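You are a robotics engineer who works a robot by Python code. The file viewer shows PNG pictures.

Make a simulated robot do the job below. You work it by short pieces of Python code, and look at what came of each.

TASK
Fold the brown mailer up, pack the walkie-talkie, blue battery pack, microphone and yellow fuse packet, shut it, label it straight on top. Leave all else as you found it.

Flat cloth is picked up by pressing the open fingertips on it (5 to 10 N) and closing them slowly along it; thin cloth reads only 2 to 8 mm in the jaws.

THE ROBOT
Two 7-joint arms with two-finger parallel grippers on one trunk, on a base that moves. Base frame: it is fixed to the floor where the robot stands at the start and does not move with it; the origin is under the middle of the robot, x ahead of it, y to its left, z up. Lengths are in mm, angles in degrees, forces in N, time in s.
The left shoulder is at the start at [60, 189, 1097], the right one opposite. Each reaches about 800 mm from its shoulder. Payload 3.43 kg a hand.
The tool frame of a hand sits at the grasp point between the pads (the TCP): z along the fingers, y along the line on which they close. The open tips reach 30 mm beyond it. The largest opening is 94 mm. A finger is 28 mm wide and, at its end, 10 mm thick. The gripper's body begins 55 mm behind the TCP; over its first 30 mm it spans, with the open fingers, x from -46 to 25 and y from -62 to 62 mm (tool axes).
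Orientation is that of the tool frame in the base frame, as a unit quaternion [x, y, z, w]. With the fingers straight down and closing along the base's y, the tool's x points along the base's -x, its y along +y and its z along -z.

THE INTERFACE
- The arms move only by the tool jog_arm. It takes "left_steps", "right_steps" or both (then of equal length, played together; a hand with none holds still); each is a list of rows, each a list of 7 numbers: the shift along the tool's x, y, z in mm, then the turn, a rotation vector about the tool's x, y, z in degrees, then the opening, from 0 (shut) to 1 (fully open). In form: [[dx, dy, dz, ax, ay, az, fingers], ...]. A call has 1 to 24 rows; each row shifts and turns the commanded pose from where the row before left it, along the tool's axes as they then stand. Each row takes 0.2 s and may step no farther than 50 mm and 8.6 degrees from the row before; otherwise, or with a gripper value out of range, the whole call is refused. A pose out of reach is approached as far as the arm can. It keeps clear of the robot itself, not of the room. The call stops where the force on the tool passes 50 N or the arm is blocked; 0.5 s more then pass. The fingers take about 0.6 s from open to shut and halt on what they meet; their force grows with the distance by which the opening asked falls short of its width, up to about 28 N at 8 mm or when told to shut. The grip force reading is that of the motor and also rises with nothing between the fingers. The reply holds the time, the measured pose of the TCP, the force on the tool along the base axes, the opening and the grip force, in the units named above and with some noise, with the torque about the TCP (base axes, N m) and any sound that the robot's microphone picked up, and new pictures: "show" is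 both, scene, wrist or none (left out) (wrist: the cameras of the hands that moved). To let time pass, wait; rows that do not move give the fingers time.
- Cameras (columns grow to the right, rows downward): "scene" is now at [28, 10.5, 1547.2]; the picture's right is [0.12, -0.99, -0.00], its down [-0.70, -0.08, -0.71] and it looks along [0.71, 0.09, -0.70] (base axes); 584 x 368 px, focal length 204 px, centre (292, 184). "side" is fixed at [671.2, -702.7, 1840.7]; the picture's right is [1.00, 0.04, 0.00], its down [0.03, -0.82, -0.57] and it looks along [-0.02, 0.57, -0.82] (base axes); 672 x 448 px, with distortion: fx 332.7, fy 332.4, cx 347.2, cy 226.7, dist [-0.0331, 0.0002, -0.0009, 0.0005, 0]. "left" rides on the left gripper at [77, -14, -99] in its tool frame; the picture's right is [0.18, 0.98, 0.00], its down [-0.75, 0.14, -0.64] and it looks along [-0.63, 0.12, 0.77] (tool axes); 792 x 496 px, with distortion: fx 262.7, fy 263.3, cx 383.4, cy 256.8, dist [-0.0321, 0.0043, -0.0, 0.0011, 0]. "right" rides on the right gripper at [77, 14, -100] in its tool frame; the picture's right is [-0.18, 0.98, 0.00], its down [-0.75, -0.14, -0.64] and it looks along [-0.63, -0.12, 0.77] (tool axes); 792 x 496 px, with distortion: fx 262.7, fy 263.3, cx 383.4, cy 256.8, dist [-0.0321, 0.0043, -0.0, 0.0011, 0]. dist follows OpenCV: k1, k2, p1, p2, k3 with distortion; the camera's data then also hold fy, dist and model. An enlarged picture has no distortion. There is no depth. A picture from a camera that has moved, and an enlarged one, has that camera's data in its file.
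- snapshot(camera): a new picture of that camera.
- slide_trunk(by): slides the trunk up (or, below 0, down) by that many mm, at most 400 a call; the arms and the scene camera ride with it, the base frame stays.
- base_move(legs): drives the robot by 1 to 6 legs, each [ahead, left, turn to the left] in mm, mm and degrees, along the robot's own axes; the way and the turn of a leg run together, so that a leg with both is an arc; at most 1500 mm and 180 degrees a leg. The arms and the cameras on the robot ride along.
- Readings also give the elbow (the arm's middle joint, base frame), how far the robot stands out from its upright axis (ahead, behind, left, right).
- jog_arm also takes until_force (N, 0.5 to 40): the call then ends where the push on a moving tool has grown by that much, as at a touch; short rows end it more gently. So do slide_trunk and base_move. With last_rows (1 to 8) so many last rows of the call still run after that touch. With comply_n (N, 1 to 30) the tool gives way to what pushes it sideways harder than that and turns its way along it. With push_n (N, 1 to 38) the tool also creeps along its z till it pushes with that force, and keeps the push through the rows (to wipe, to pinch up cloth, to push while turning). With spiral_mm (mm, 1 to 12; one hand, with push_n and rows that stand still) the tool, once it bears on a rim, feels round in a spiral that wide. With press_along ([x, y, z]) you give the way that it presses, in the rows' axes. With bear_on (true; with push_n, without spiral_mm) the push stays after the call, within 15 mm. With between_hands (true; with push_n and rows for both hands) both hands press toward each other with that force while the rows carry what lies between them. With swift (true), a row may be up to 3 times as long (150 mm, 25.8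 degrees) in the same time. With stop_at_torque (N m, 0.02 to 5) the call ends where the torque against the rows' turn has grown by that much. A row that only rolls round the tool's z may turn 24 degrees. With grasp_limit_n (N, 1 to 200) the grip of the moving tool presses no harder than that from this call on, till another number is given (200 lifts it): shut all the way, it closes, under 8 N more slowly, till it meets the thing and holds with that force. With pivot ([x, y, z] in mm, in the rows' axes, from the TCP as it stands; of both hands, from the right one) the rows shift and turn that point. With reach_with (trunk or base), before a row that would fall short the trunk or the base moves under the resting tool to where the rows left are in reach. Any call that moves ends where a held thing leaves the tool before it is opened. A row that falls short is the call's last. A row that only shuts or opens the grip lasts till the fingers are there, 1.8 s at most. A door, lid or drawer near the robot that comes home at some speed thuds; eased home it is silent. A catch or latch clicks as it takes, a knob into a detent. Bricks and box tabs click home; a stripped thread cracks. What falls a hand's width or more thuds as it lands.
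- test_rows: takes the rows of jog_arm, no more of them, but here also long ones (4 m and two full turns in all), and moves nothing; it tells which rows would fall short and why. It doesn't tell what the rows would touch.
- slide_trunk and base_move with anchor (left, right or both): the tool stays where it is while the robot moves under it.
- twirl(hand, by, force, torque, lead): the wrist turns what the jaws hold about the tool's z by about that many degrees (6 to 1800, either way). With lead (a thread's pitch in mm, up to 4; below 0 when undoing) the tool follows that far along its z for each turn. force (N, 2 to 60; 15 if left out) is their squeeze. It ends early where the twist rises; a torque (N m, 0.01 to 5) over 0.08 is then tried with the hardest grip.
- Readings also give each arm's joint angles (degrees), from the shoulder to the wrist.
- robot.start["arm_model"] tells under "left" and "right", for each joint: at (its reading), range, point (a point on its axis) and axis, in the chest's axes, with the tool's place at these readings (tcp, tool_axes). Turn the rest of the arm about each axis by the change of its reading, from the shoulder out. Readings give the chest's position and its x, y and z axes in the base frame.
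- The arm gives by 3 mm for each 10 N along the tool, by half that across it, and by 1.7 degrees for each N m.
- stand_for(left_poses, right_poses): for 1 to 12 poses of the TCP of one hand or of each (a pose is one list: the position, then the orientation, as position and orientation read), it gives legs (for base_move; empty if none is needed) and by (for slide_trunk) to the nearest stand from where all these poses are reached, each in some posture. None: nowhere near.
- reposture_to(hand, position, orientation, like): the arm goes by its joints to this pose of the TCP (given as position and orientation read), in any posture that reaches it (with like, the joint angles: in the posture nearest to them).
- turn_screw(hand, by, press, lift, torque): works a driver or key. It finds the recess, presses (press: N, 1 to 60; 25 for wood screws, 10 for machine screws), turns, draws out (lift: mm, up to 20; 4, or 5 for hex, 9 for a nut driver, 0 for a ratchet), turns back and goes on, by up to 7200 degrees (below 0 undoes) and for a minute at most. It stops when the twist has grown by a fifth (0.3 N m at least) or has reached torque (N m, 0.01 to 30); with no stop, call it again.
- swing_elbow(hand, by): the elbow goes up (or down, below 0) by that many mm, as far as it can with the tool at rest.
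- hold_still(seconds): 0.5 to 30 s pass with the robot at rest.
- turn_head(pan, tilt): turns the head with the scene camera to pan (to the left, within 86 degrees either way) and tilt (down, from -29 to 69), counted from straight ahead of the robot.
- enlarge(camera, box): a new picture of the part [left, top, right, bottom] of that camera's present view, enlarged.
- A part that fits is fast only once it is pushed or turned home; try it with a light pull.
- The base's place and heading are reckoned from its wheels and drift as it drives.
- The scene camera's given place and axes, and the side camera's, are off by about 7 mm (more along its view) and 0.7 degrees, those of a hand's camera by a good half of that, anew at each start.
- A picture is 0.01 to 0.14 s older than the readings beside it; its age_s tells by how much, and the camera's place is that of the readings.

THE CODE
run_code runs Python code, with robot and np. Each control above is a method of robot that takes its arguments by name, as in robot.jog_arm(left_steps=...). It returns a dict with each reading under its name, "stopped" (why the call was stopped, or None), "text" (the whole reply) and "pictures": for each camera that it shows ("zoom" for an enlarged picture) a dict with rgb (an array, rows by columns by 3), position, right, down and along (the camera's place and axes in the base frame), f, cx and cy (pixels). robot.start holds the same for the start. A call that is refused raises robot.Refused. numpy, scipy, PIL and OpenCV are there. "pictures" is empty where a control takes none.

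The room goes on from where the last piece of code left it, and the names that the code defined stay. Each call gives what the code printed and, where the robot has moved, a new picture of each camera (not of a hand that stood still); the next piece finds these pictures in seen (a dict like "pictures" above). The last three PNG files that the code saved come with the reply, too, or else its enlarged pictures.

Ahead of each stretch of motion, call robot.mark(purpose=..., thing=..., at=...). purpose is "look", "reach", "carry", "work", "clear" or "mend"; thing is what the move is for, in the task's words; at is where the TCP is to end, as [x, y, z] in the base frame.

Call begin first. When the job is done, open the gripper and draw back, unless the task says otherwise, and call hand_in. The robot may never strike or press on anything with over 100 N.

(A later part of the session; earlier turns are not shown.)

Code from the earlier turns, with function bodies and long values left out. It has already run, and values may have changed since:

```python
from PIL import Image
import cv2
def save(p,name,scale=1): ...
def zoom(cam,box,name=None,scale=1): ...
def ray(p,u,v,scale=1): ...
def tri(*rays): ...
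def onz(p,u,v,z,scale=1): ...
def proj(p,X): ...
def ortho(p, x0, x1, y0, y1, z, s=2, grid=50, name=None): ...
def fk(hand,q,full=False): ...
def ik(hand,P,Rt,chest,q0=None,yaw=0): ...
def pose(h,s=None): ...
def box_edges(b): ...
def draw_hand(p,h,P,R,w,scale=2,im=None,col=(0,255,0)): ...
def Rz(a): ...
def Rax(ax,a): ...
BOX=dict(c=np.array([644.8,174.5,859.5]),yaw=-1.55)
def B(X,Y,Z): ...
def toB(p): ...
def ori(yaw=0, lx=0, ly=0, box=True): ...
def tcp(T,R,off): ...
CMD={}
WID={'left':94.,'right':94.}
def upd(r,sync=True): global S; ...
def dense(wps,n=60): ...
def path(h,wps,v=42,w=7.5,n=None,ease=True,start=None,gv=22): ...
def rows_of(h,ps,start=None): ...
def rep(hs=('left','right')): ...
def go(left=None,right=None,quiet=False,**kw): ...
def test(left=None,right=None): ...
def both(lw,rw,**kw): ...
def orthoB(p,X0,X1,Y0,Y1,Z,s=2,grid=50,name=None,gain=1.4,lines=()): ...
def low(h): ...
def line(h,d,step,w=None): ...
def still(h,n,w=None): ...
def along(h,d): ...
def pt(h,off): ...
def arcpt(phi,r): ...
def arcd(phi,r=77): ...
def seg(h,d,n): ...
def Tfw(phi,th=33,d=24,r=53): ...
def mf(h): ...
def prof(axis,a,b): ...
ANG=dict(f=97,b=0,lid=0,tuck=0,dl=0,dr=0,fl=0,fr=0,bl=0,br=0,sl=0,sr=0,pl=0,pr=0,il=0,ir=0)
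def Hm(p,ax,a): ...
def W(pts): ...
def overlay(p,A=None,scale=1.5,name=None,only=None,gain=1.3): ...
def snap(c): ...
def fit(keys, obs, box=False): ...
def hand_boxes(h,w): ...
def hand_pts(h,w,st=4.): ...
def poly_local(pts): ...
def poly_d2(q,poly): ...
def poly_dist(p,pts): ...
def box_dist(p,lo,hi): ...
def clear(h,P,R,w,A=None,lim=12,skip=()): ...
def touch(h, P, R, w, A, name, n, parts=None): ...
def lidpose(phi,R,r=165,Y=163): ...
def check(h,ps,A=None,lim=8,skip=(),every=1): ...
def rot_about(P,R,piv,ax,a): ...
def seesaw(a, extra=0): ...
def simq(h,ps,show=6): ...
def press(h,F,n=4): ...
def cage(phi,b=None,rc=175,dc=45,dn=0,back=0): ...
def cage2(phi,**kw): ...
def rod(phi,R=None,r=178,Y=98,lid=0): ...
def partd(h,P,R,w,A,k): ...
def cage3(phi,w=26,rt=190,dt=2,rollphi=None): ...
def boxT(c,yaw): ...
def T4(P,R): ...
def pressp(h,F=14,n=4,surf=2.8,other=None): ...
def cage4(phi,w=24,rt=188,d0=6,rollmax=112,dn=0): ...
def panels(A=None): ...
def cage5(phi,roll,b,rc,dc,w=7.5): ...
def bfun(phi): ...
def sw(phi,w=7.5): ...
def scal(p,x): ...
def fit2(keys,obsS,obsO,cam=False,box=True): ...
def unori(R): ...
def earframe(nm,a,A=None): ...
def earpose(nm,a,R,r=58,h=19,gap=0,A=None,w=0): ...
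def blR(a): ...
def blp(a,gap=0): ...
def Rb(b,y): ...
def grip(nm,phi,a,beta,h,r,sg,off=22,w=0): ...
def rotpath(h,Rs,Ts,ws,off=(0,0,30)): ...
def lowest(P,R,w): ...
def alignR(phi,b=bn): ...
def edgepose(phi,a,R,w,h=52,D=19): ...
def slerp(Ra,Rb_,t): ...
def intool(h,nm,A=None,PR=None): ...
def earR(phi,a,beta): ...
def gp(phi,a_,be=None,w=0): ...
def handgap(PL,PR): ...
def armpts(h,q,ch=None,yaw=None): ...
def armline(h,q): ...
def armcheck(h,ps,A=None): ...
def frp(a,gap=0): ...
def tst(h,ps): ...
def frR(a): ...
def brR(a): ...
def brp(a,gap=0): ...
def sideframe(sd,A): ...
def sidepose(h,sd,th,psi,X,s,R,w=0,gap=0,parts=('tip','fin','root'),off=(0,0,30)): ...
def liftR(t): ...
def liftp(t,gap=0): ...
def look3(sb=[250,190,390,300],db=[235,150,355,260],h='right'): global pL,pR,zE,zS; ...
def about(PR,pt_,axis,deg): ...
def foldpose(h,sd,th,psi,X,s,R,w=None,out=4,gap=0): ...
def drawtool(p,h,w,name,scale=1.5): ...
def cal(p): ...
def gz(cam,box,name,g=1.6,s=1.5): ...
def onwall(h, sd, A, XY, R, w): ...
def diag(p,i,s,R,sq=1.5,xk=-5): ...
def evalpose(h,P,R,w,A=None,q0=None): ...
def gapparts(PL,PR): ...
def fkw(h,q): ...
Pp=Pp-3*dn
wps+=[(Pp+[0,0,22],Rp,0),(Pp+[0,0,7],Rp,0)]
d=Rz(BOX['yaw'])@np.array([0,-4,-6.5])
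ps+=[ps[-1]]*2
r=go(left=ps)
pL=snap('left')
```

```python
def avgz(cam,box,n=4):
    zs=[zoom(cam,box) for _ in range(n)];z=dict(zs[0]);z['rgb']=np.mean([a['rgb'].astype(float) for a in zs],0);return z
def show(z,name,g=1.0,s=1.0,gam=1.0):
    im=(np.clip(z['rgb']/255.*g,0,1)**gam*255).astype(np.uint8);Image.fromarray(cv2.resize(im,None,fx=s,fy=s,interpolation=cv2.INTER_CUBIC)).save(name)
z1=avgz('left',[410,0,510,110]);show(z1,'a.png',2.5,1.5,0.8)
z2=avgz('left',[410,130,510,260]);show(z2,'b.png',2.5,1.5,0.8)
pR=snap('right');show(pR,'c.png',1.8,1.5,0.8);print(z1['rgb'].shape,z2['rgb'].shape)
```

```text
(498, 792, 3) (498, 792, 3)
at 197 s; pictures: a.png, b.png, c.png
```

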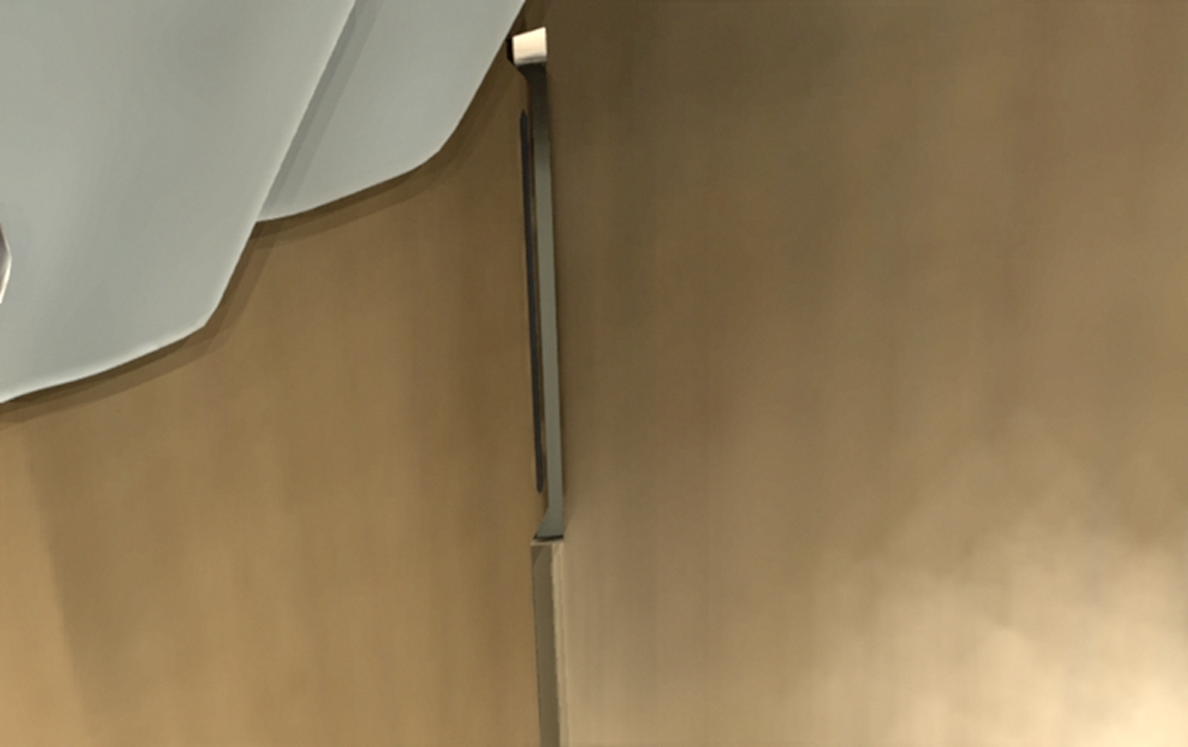

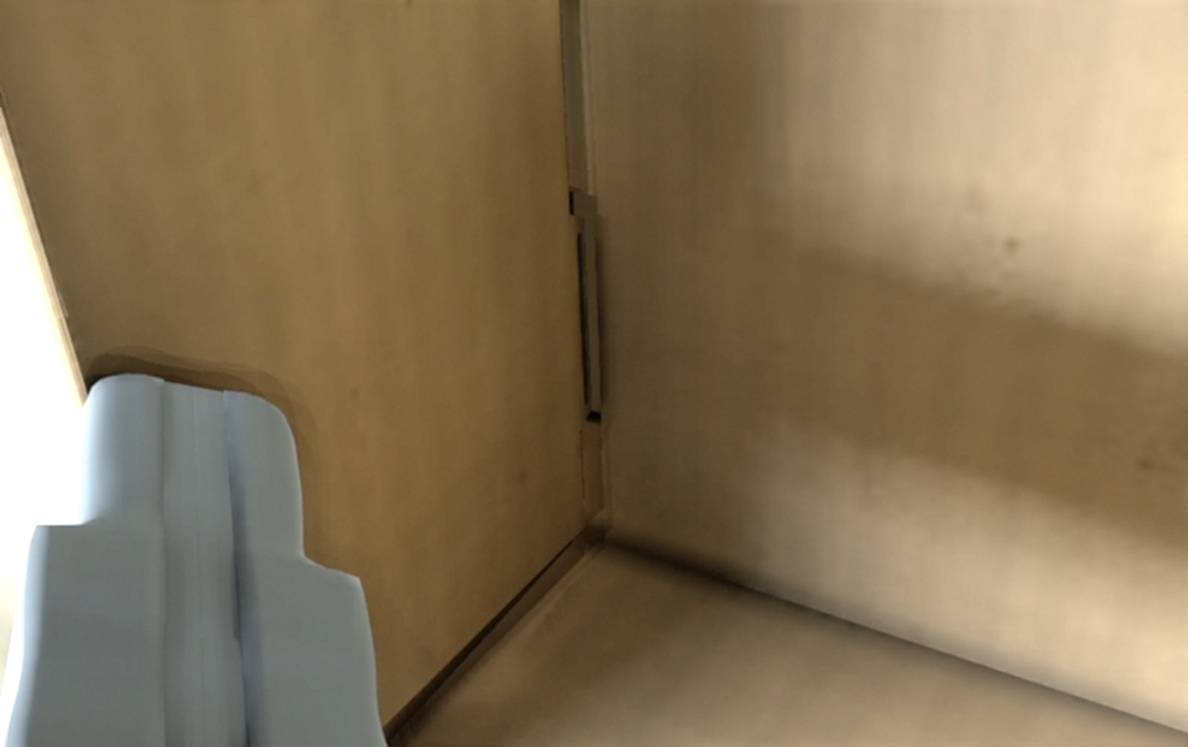

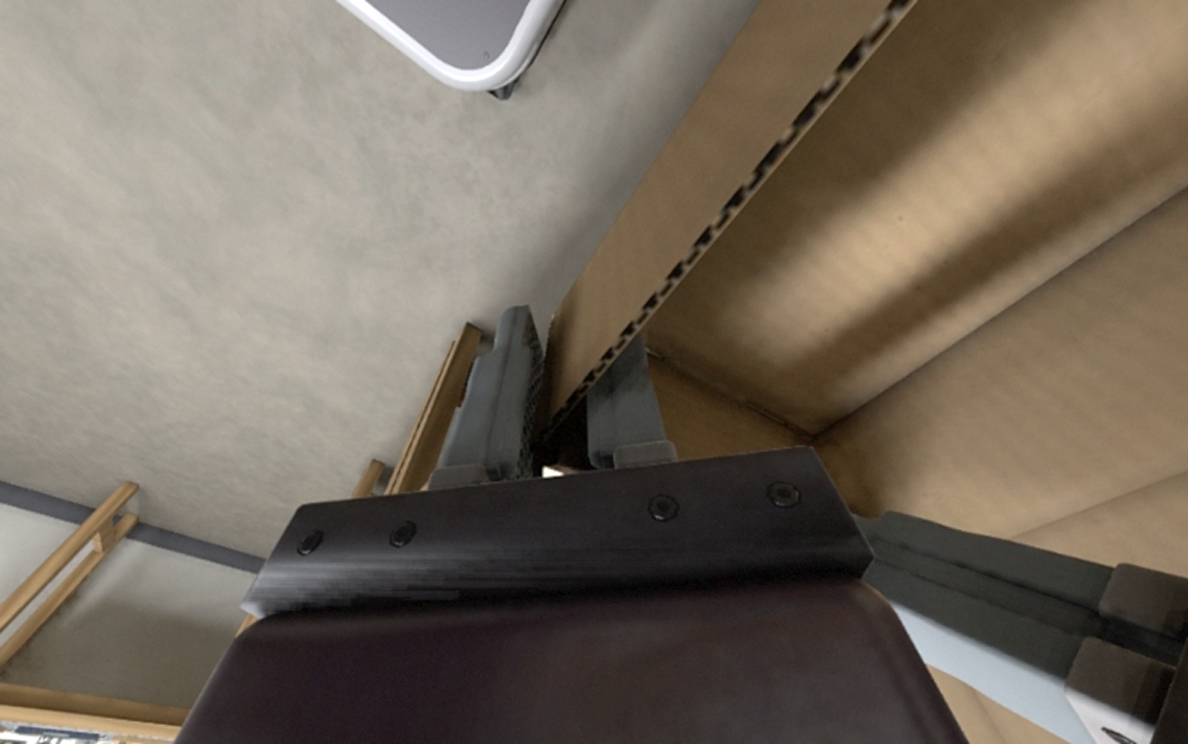

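```python
d=Rz(BOX['yaw'])@np.array([-1.5,2,-3])
robot.mark(purpose='work',thing='right side wall: press its tabs into the slots',at=[float(x) for x in CMD['left'][0]+d])
pl=seg('left',d,4);pr=seg('right',[0,0,-4],4)
r=go(left=pl+[pl[-1]]*2,right=pr+[pr[-1]]*2)
z1=avgz('left',[410,0,510,110]);show(z1,'a.png',2.5,1.5,0.8)
z2=avgz('left',[410,130,510,260]);show(z2,'b.png',2.5,1.5,0.8)
zE=gz('side',[255,165,335,220],'c.png',1.5,1.3)
```

```text
left tcp [482.9  67.9 958.8] tipsB [  23.3 -119.8   78.4] err [-0.   6.7 12.2] [-1.4 -0.7 -0.3] F [-1.6, 9.9, 30.8] T [-0.57, 0.05, -0.03] w 0.0 g 22.1 q [-18  27  54  77  95  40 -87]
right tcp [385.7  38.3 914. ] tipsB [ -78.  -118.5   24.2] err [2.5 0.1 7.4] [ 0.6 -1.1  0.1] F [1.8, -7.4, 18.3] T [0.67, -0.27, 0.06] w 21.4 g 14.4 q [-19  32  31 113 -18   4  80]
t 198.4 stopped: None {'left_mean force': [-1.61, 9.4, 30.93], 'right_mean force': [3.21, -7.36, 18.75], "left joints allow a turn about the tool's z of": [110.0, -50.0], "right joints allow a turn about the tool's z of": [100.0, -320.0], 'stops so far': '2, the hardest at 67 N'}
at 199 s; pictures: scene, side, a.png, b.png, c.png
```

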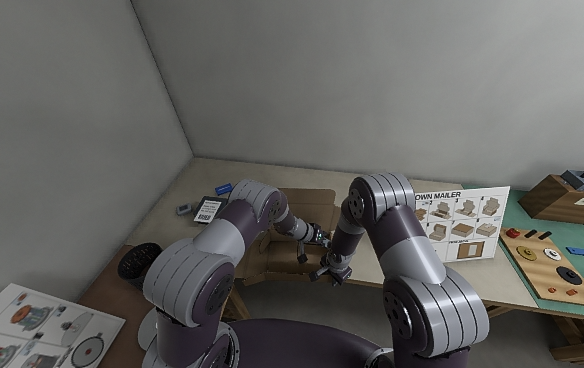

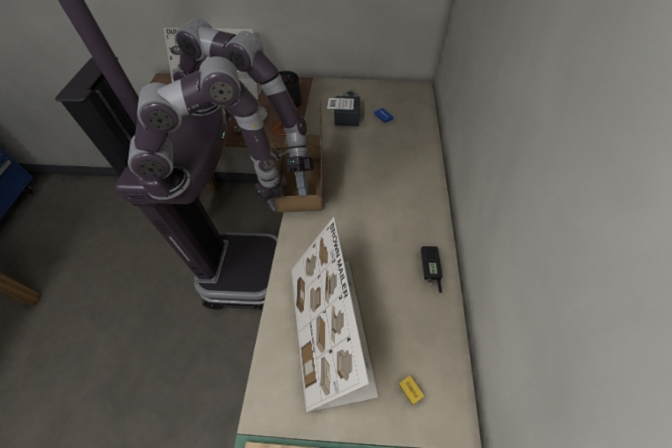

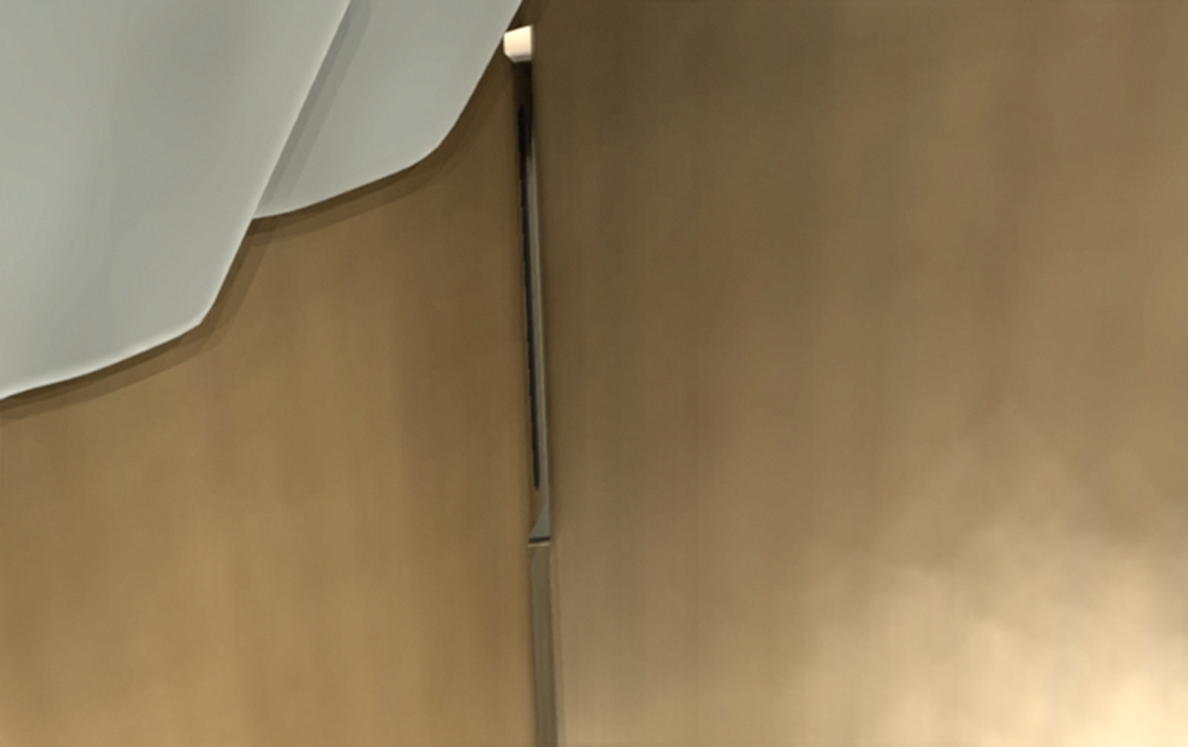

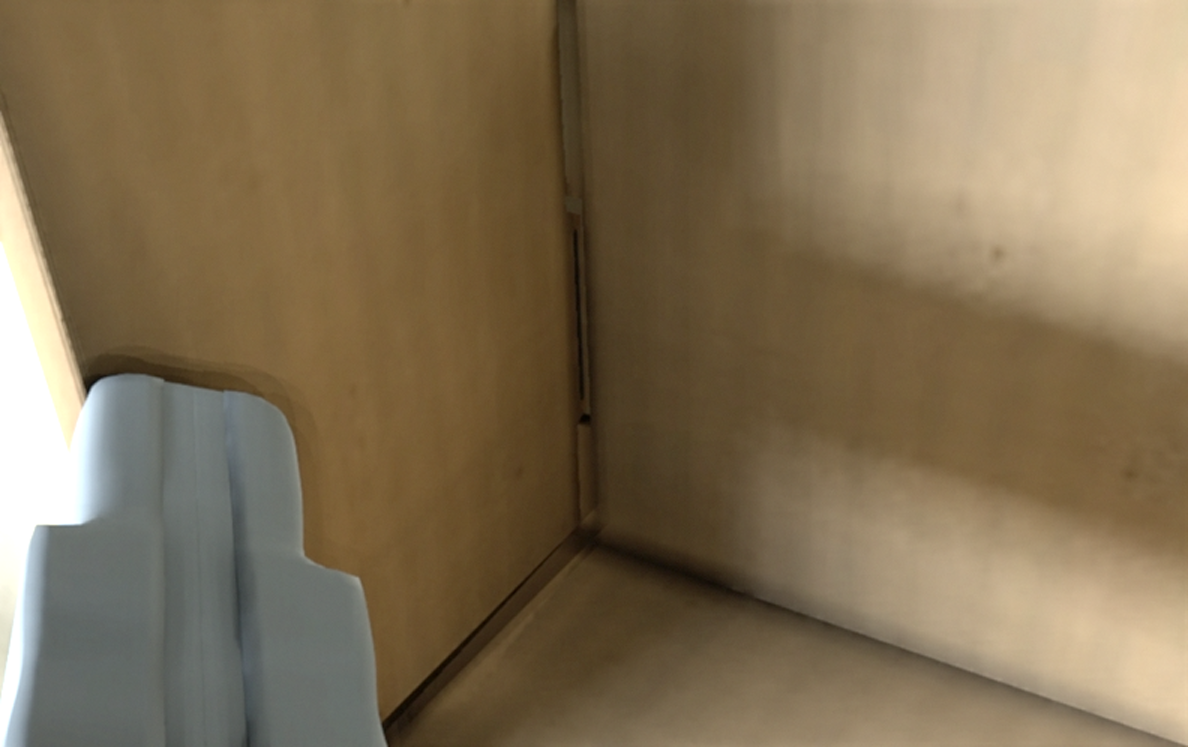

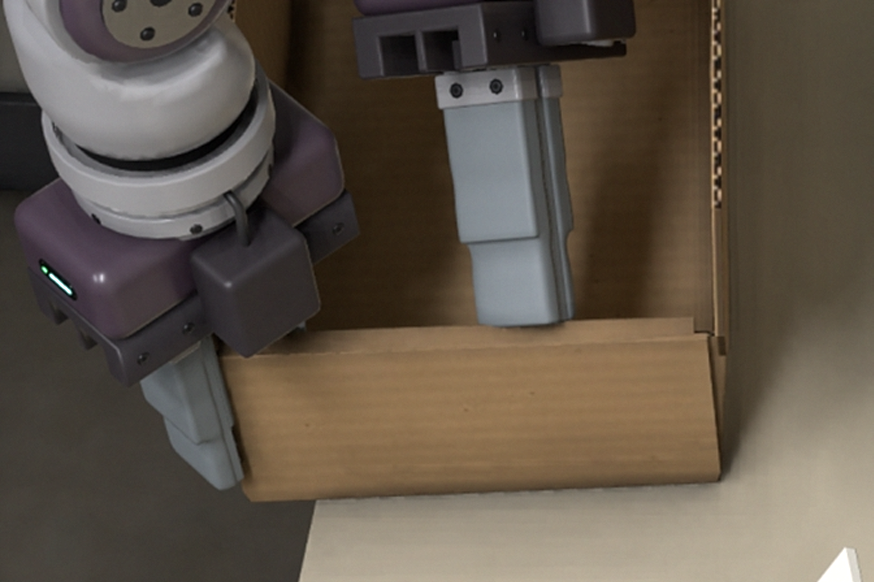

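```python
d=Rz(BOX['yaw'])@np.array([0,-0.5,-4.2])
robot.mark(purpose='work',thing='right side wall: press its tabs into the slots',at=[float(x) for x in CMD['left'][0]+d])
pl=seg('left',d,4)
r=go(left=pl+[pl[-1]]*2);rep(('right',))
z1=avgz('left',[410,0,510,110]);show(z1,'a.png',2.5,1.5,0.8)
z2=avgz('left',[410,130,510,260]);show(z2,'b.png',2.5,1.5,0.8)
zE=gz('side',[255,165,335,220],'c.png',1.5,1.3)
```

```text
left tcp [484.   68.1 957.9] tipsB [  24.4 -119.9   77.6] err [ 1.   7.4 15.5] [-1.8 -0.8 -0.3] F [-4.1, 12.5, 35.5] T [-0.7, 0.04, -0.07] w 0.0 g 22.4 q [-18  28  54  76  96  40 -87]
t 200.4 stopped: None {'left_mean force': [-3.35, 11.37, 35.66], 'right_mean force': [4.91, -8.16, 15.05], "left joints allow a turn about the tool's z of": [110.0, -40.0], 'stops so far': '2, the hardest at 67 N'}
right tcp [383.1  39.7 911.4] tipsB [ -80.5 -116.9   21.6] err [-0.1  1.5  4.8] [ 0.6 -1.   0.1] F [4.4, -8.2, 15.2] T [0.64, -0.16, 0.01] w 21.4 g 14.5 q [-19  32  31 113 -18   4  80]
t 200.4 stopped: None {'left_mean force': [-3.35, 11.37, 35.66], 'right_mean force': [4.91, -8.16, 15.05], "left joints allow a turn about the tool's z of": [110.0, -40.0], 'stops so far': '2, the hardest at 67 N'}
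at 200 s; pictures: scene, side, a.png, b.png, c.png
```

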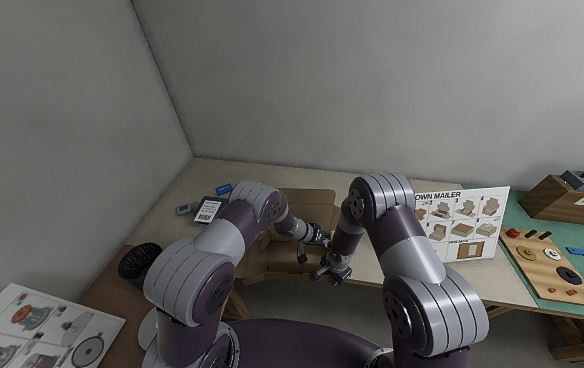

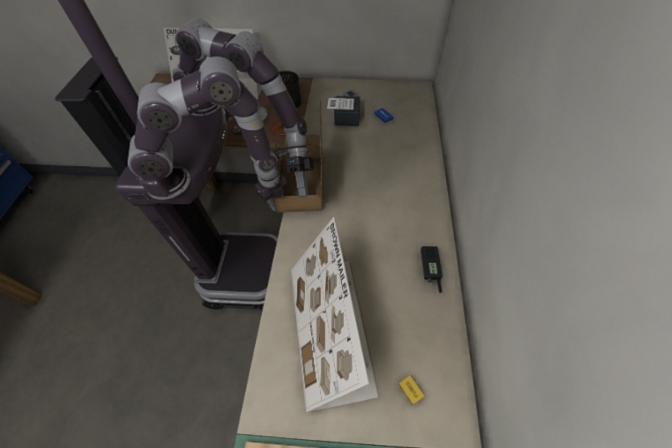

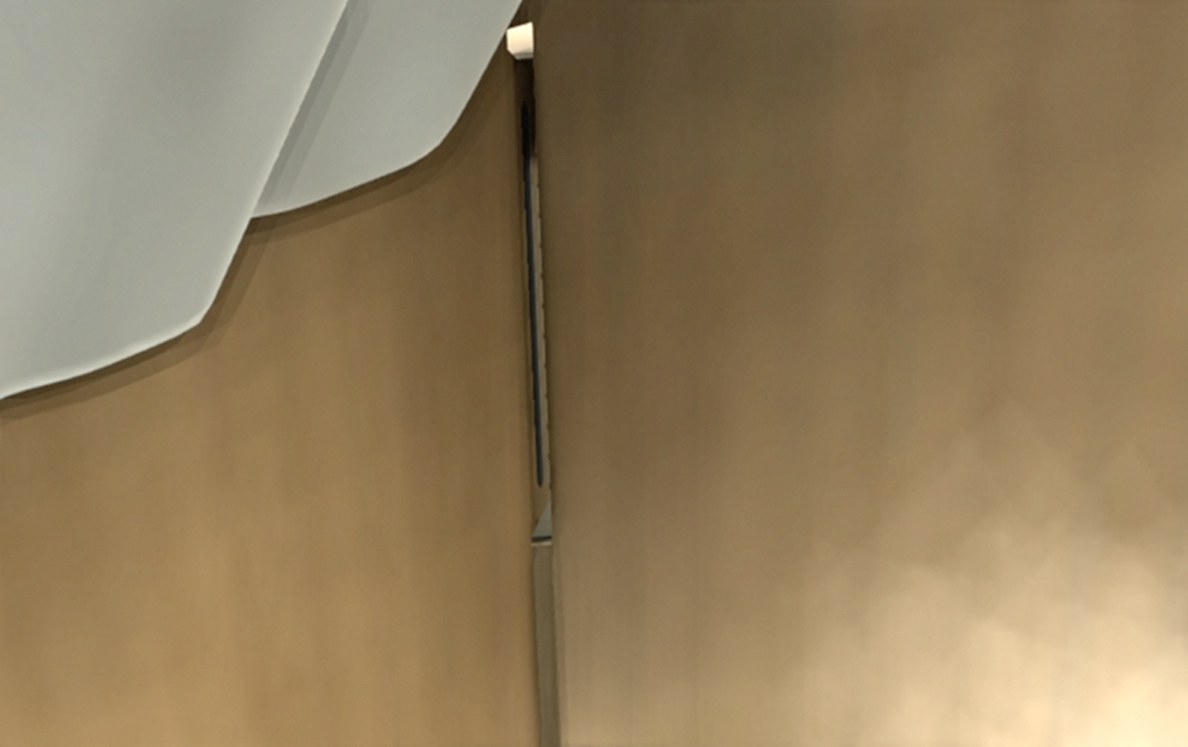

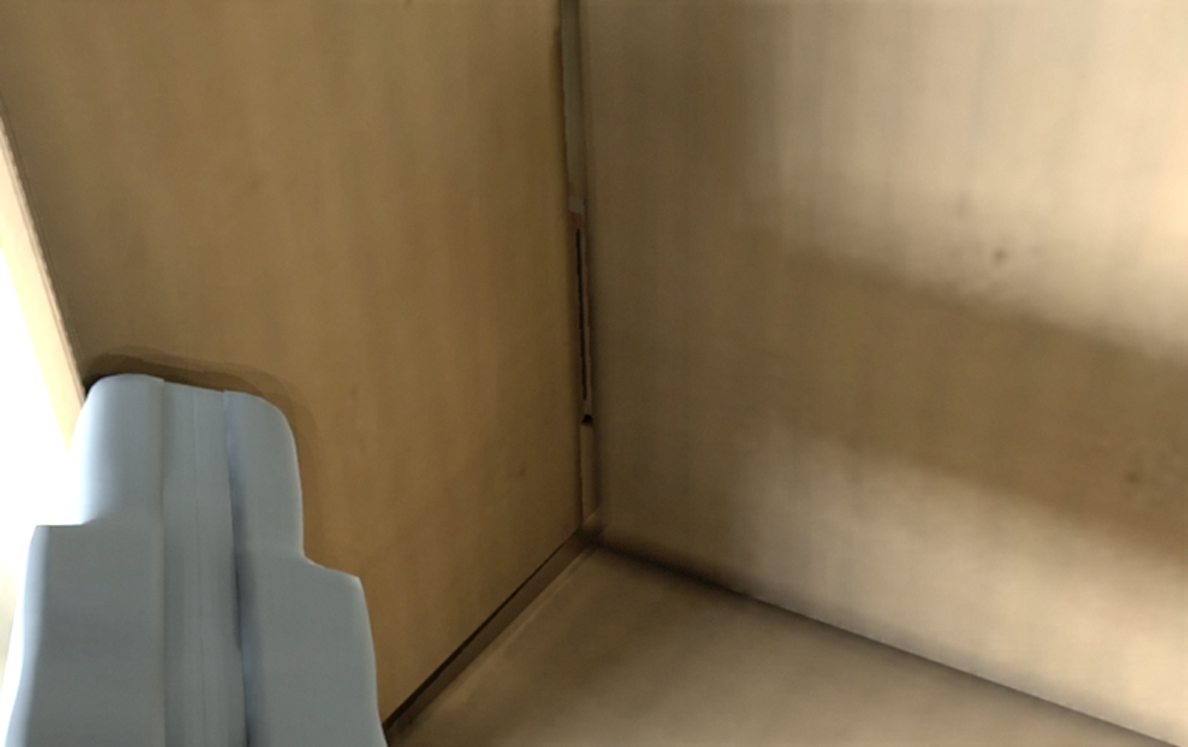

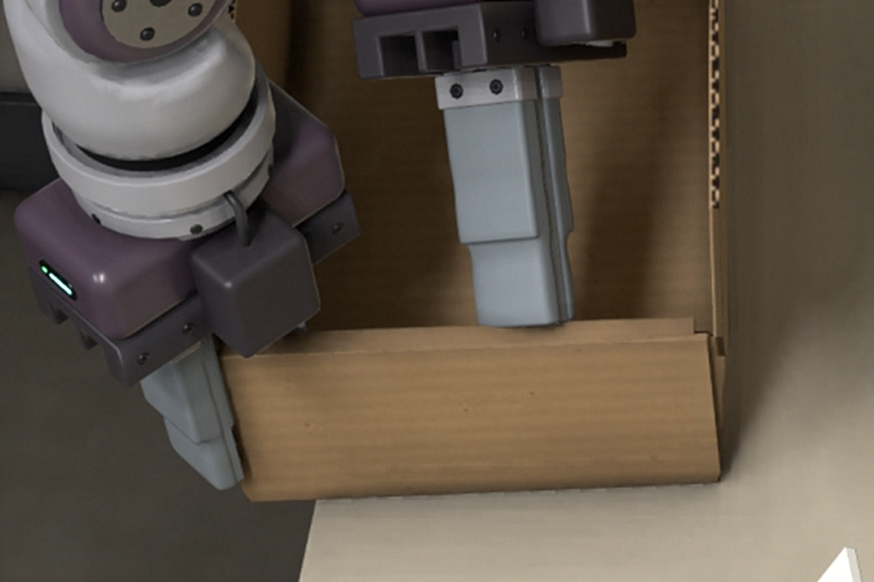

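```python
pL=snap('left');pR=snap('right');print('Lcam',toB(cal(pL)['position']),'Rcam',toB(cal(pR)['position']))
z3=avgz('left',[310,100,420,215]);show(z3,'a.png',1.1,1.5,0.9)
z4=avgz('right',[420,215,560,305]);show(z4,'b.png',2.2,1.5,0.8)
z5=avgz('side',[300,185,330,215]);show(z5,'c.png',1.5,1.5,1)
```

```text
Lcam [-60.  -16.4 149.8] Rcam [-118.9  -45.6  148.9]
at 200 s; pictures: a.png, b.png, c.png
```

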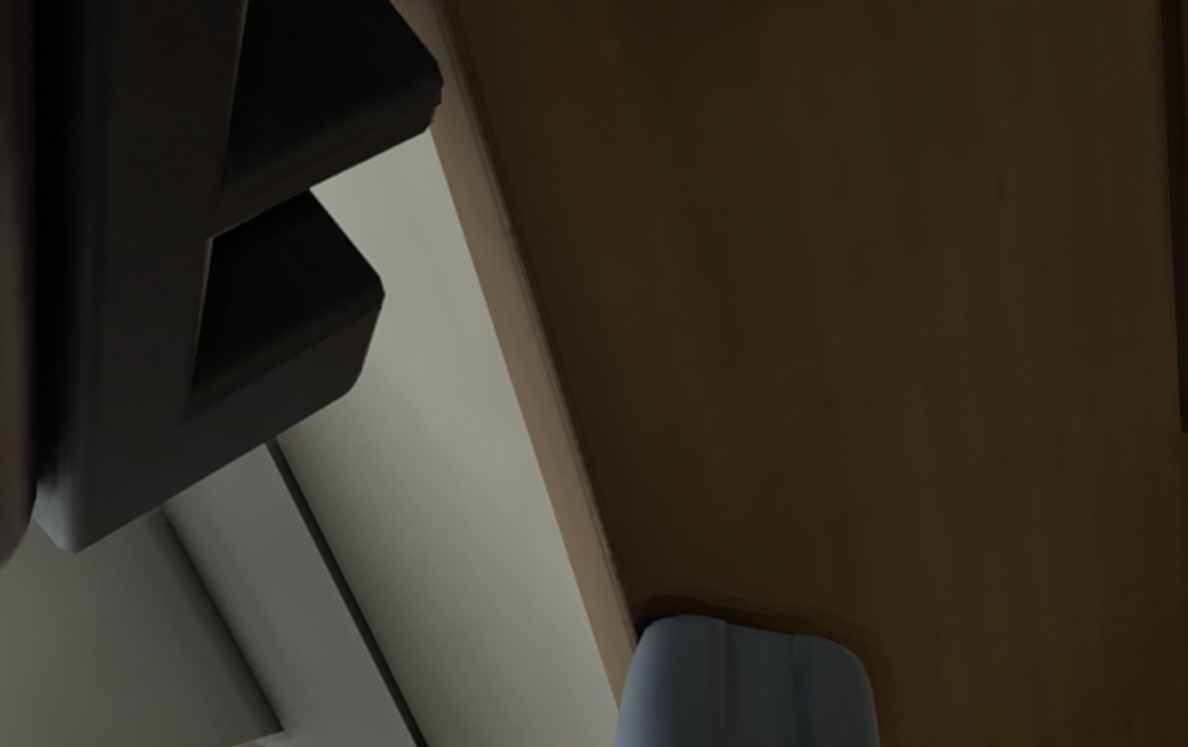

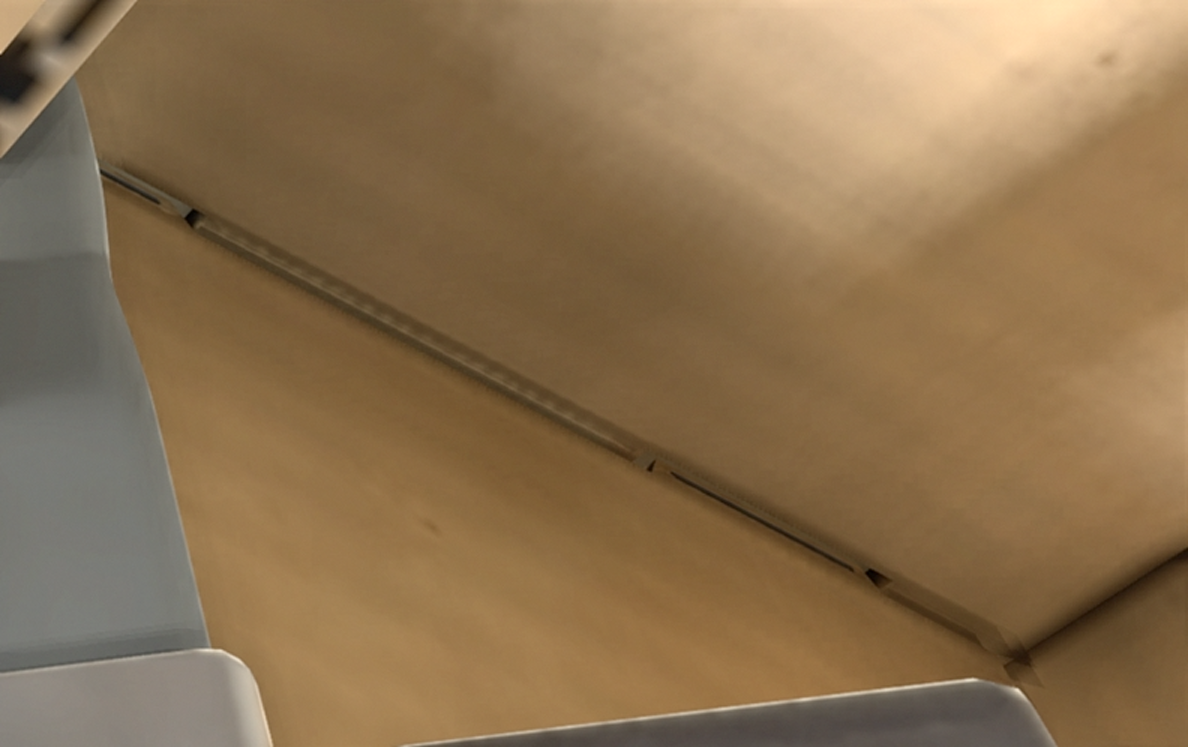

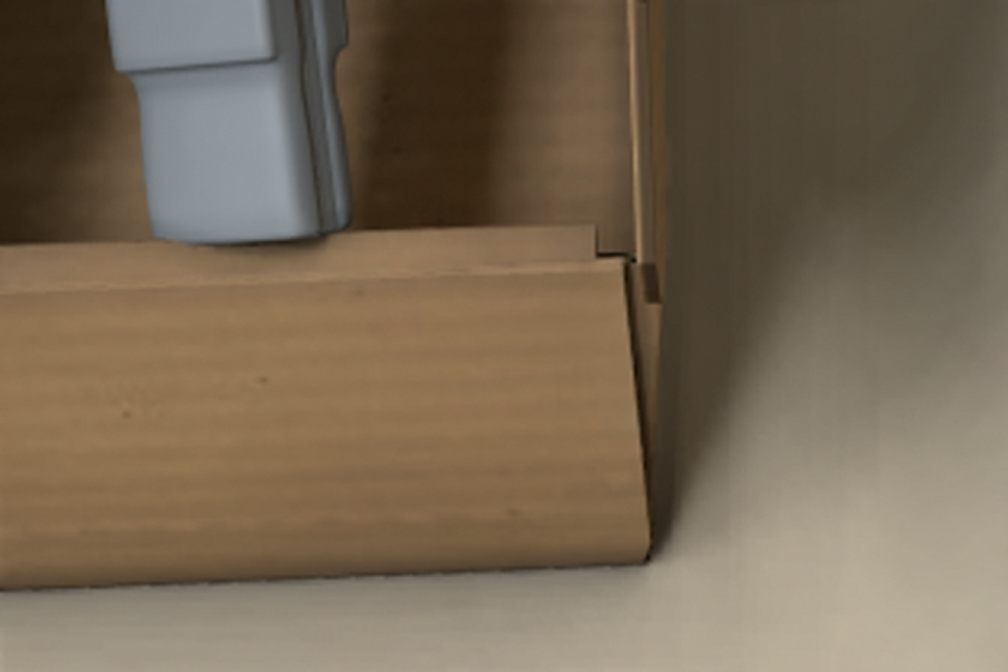

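```python
def yz(z,s,u,v):
    z=cal(z);o=np.array(z['position']);d=np.array(z['along'])+np.array(z['right'])*(u/s-z['cx'])/z['f']+np.array(z['down'])*(v/s-z['cy'])/z['f']
    ob=toB(o);db=Rz(-BOX['yaw'])@d;return ob,db/np.linalg.norm(db),np.degrees(np.arctan2(-db[2],abs(db[1])))
for nm,z,u,v in [('outer sil',z3,485,300),('inner light',z3,527,300),('inner dark',z3,541,300),('outer sil',z3,570,560),('inner light',z3,605,560),('inner dark',z3,616,560),
   ('wall bottom',z1,531,560),('slot inner',z1,552,535),('stripe',z1,540,470),('wall bottom2',z2,581,440),('slot inner2',z2,594,420),('R wall bottom',z4,186,222),('R slot inner',z4,197,210),('R wall bottom',z4,868,582),('R slot inner',z4,885,578)]:
    ob,db,a=yz(z,1.5,u,v);t=(2.8-ob[2])/db[2];t2=(81.4-ob[2])/db[2];print(nm,round(a,2),'on z2.8',(ob+t*db).round(1),'on z81.4',(ob+t2*db).round(1))
```

```text
outer sil 30.99 on z2.8 [  28.9 -261.2    2.8] on z81.4 [ -18.6 -130.3   81.4]
inner light 32.29 on z2.8 [  27.8 -249.1    2.8] on z81.4 [ -19.1 -124.7   81.4]
inner dark 32.73 on z2.8 [  27.4 -245.2    2.8] on z81.4 [ -19.3 -122.9   81.4]
outer sil 30.84 on z2.8 [  76.9 -262.7    2.8] on z81.4 [   3.7 -131.    81.4]
inner light 32.05 on z2.8 [  74.4 -251.3    2.8] on z81.4 [   2.6 -125.7   81.4]
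inner dark 32.43 on z2.8 [  73.7 -247.8    2.8] on z81.4 [   2.2 -124.1   81.4]
wall bottom 53.24 on z2.8 [ -22.2 -126.3    2.8] on z81.4 [-42.4 -67.6  81.4]
slot inner 53.84 on z2.8 [ -24.  -123.9    2.8] on z81.4 [-43.2 -66.4  81.4]
stripe 53.63 on z2.8 [ -29.  -124.7    2.8] on z81.4 [-45.5 -66.8  81.4]
wall bottom2 52.74 on z2.8 [  65.7 -128.3    2.8] on z81.4 [ -1.5 -68.5  81.4]
slot inner2 53.34 on z2.8 [  61.7 -125.9    2.8] on z81.4 [ -3.3 -67.4  81.4]
R wall bottom 62.26 on z2.8 [ -25.7 -122.4    2.8] on z81.4 [-75.9 -81.   81.4]
R slot inner 62.72 on z2.8 [ -25.8 -120.9    2.8] on z81.4 [-75.9 -80.4  81.4]
R wall bottom 62.22 on z2.8 [  61.  -122.5    2.8] on z81.4 [-35.8 -81.1  81.4]
R slot inner 62.61 on z2.8 [  62.  -121.2    2.8] on z81.4 [-35.4 -80.5  81.4]
at 200 s; pictures: none, as the robot has not moved
```

```python
d=Rz(BOX['yaw'])@np.array([-1,1.3,-3.2])
robot.mark(purpose='work',thing='right side wall: press its tabs into the slots',at=[float(x) for x in CMD['left'][0]+d])
pl=seg('left',d,4);pr=seg('right',[0,0,-6],4)
r=go(left=pl+[pl[-1]]*2,right=pr+[pr[-1]]*2)
z1=avgz('left',[410,0,510,110]);show(z1,'a.png',2.5,1.5,0.8)
z3=avgz('left',[310,100,420,215]);show(z3,'b.png',1.1,1.5,0.9)
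zE=gz('side',[255,165,335,220],'c.png',1.5,1.3)
```

```text
left tcp [482.4  68.6 955.8] tipsB [  23.  -119.2   75.6] err [ 0.6  6.7 16.6] [-1.9 -1.   0. ] F [-0.4, 10.0, 36.9] T [-0.77, -0.11, 0.06] w 0.0 g 22.1 q [-17  28  55  76  97  41 -88]
right tcp [383.5  37.9 910.7] tipsB [ -80.2 -118.7   20.9] err [ 0.3 -0.3 10.1] [ 0.6 -1.2  0.1] F [2.3, -7.2, 25.6] T [0.7, -0.45, 0.03] w 21.4 g 14.4 q [-19  32  32 112 -19   4  81]
t 201.7 stopped: None {'left_mean force': [-1.03, 10.13, 37.84], 'right_mean force': [2.49, -7.18, 26.67], "left joints allow a turn about the tool's z of": [110.0, -50.0], "right joints allow a turn about the tool's z of": [100.0, -340.0], 'stops so far': '2, the hardest at 67 N'}
at 202 s; pictures: scene, side, a.png, b.png, c.png
```

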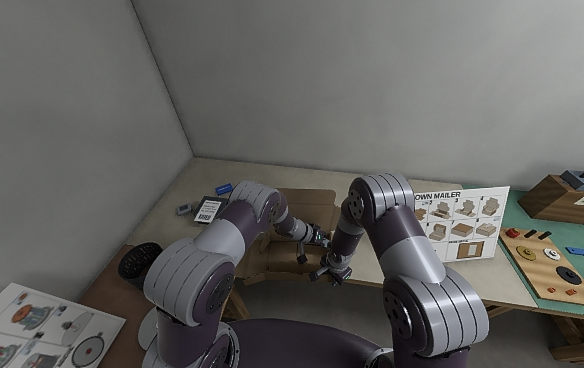

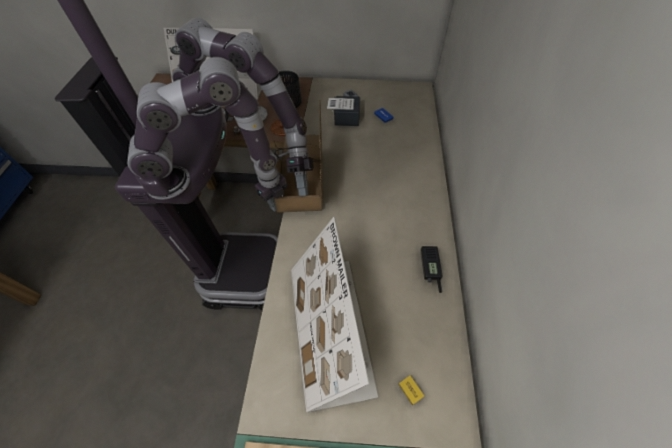

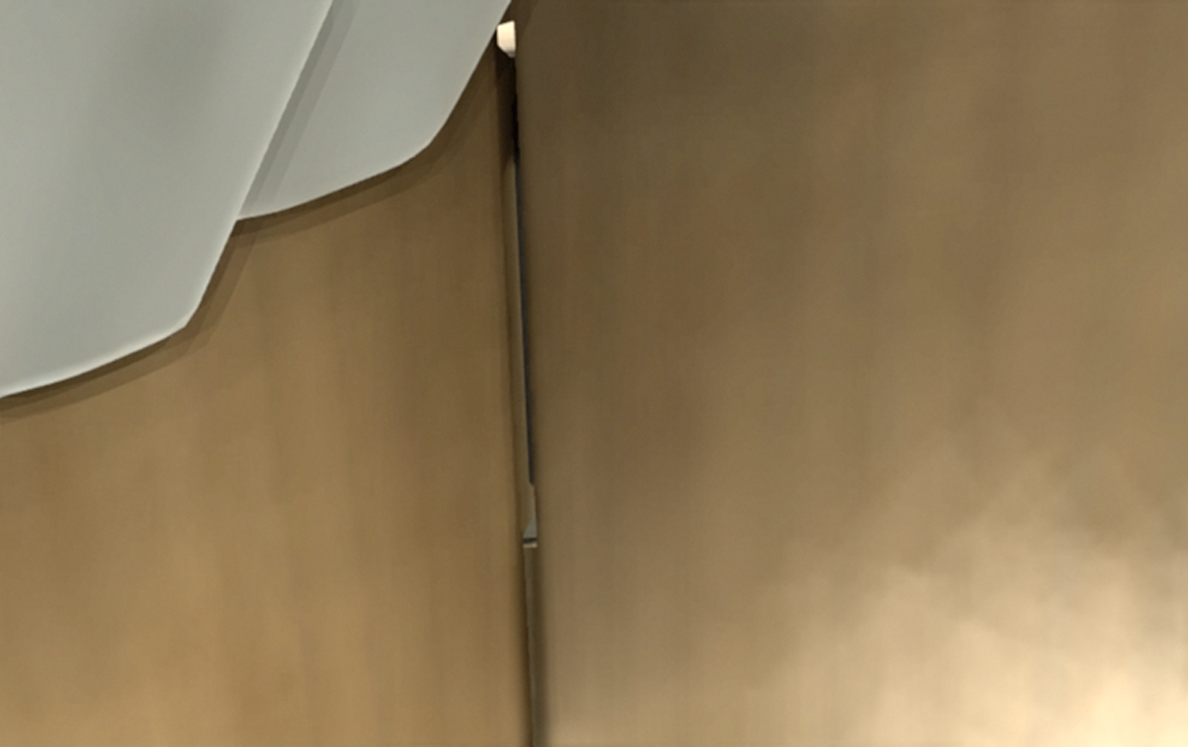

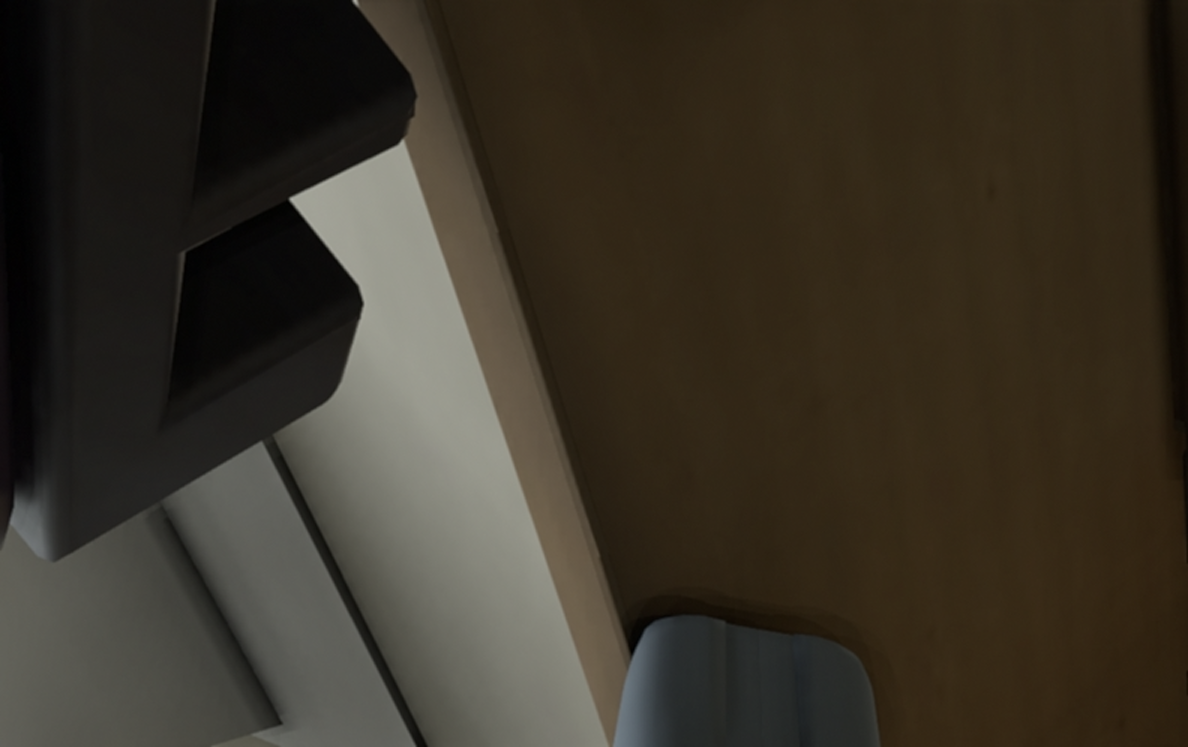

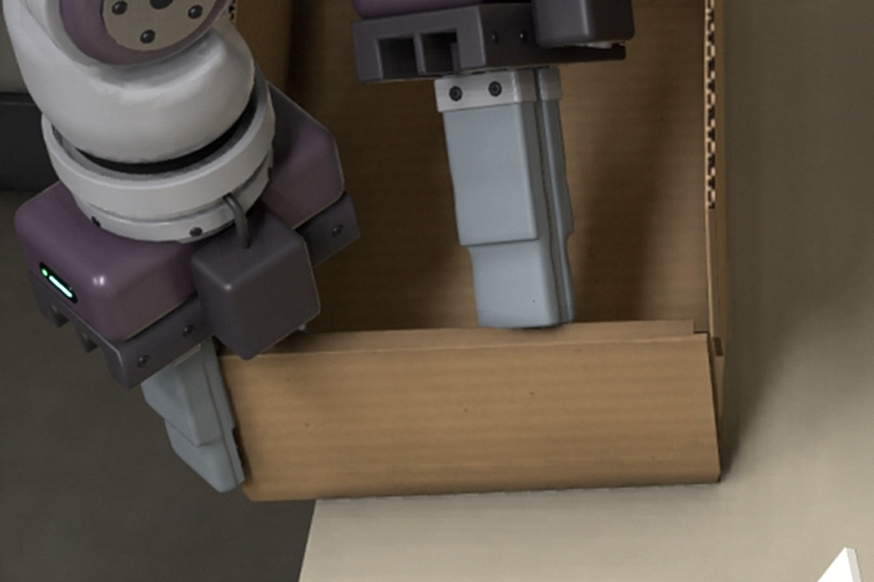

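```python
d=Rz(BOX['yaw'])@np.array([0,0.5,-4.0])
robot.mark(purpose='work',thing='right side wall: press its tabs into the slots',at=[float(x) for x in CMD['left'][0]+d])
pl=seg('left',d,4);pr=seg('right',[0,0,-4.5],4)
r=go(left=pl+[pl[-1]]*2,right=pr+[pr[-1]]*2)
z1=avgz('left',[410,0,510,110]);show(z1,'a.png',2.5,1.5,0.8)
z3=avgz('left',[310,100,420,215]);show(z3,'b.png',1.1,1.5,0.9)
zE=gz('side',[255,165,335,220],'c.png',1.5,1.3)
```

```text
left tcp [481.   71.  950.9] tipsB [  22.  -116.8   70.8] err [-0.8  8.6 15.7] [-2.  -1.3  0.1] F [-1.2, 13.7, 36.5] T [-0.8, -0.21, 0.06] w 0.0 g 22.0 q [-17  28  56  75  97  41 -90]
right tcp [383.8  39.4 905.7] tipsB [ -79.7 -117.1   15.9] err [0.6 1.2 9.6] [ 0.8 -1.2  0.1] F [1.3, -6.5, 23.4] T [0.66, -0.45, 0.05] w 21.9 g 15.5 q [-19  32  33 112 -20   4  82]
t 203.2 stopped: None {'left_mean force': [-1.64, 13.75, 38.07], 'right_mean force': [2.67, -6.75, 26.22], "left joints allow a turn about the tool's z of": [110.0, -50.0], "right joints allow a turn about the tool's z of": [100.0, -350.0], 'stops so far': '2, the hardest at 67 N'}
at 203 s; pictures: scene, right, left, side, a.png, b.png, c.png
```

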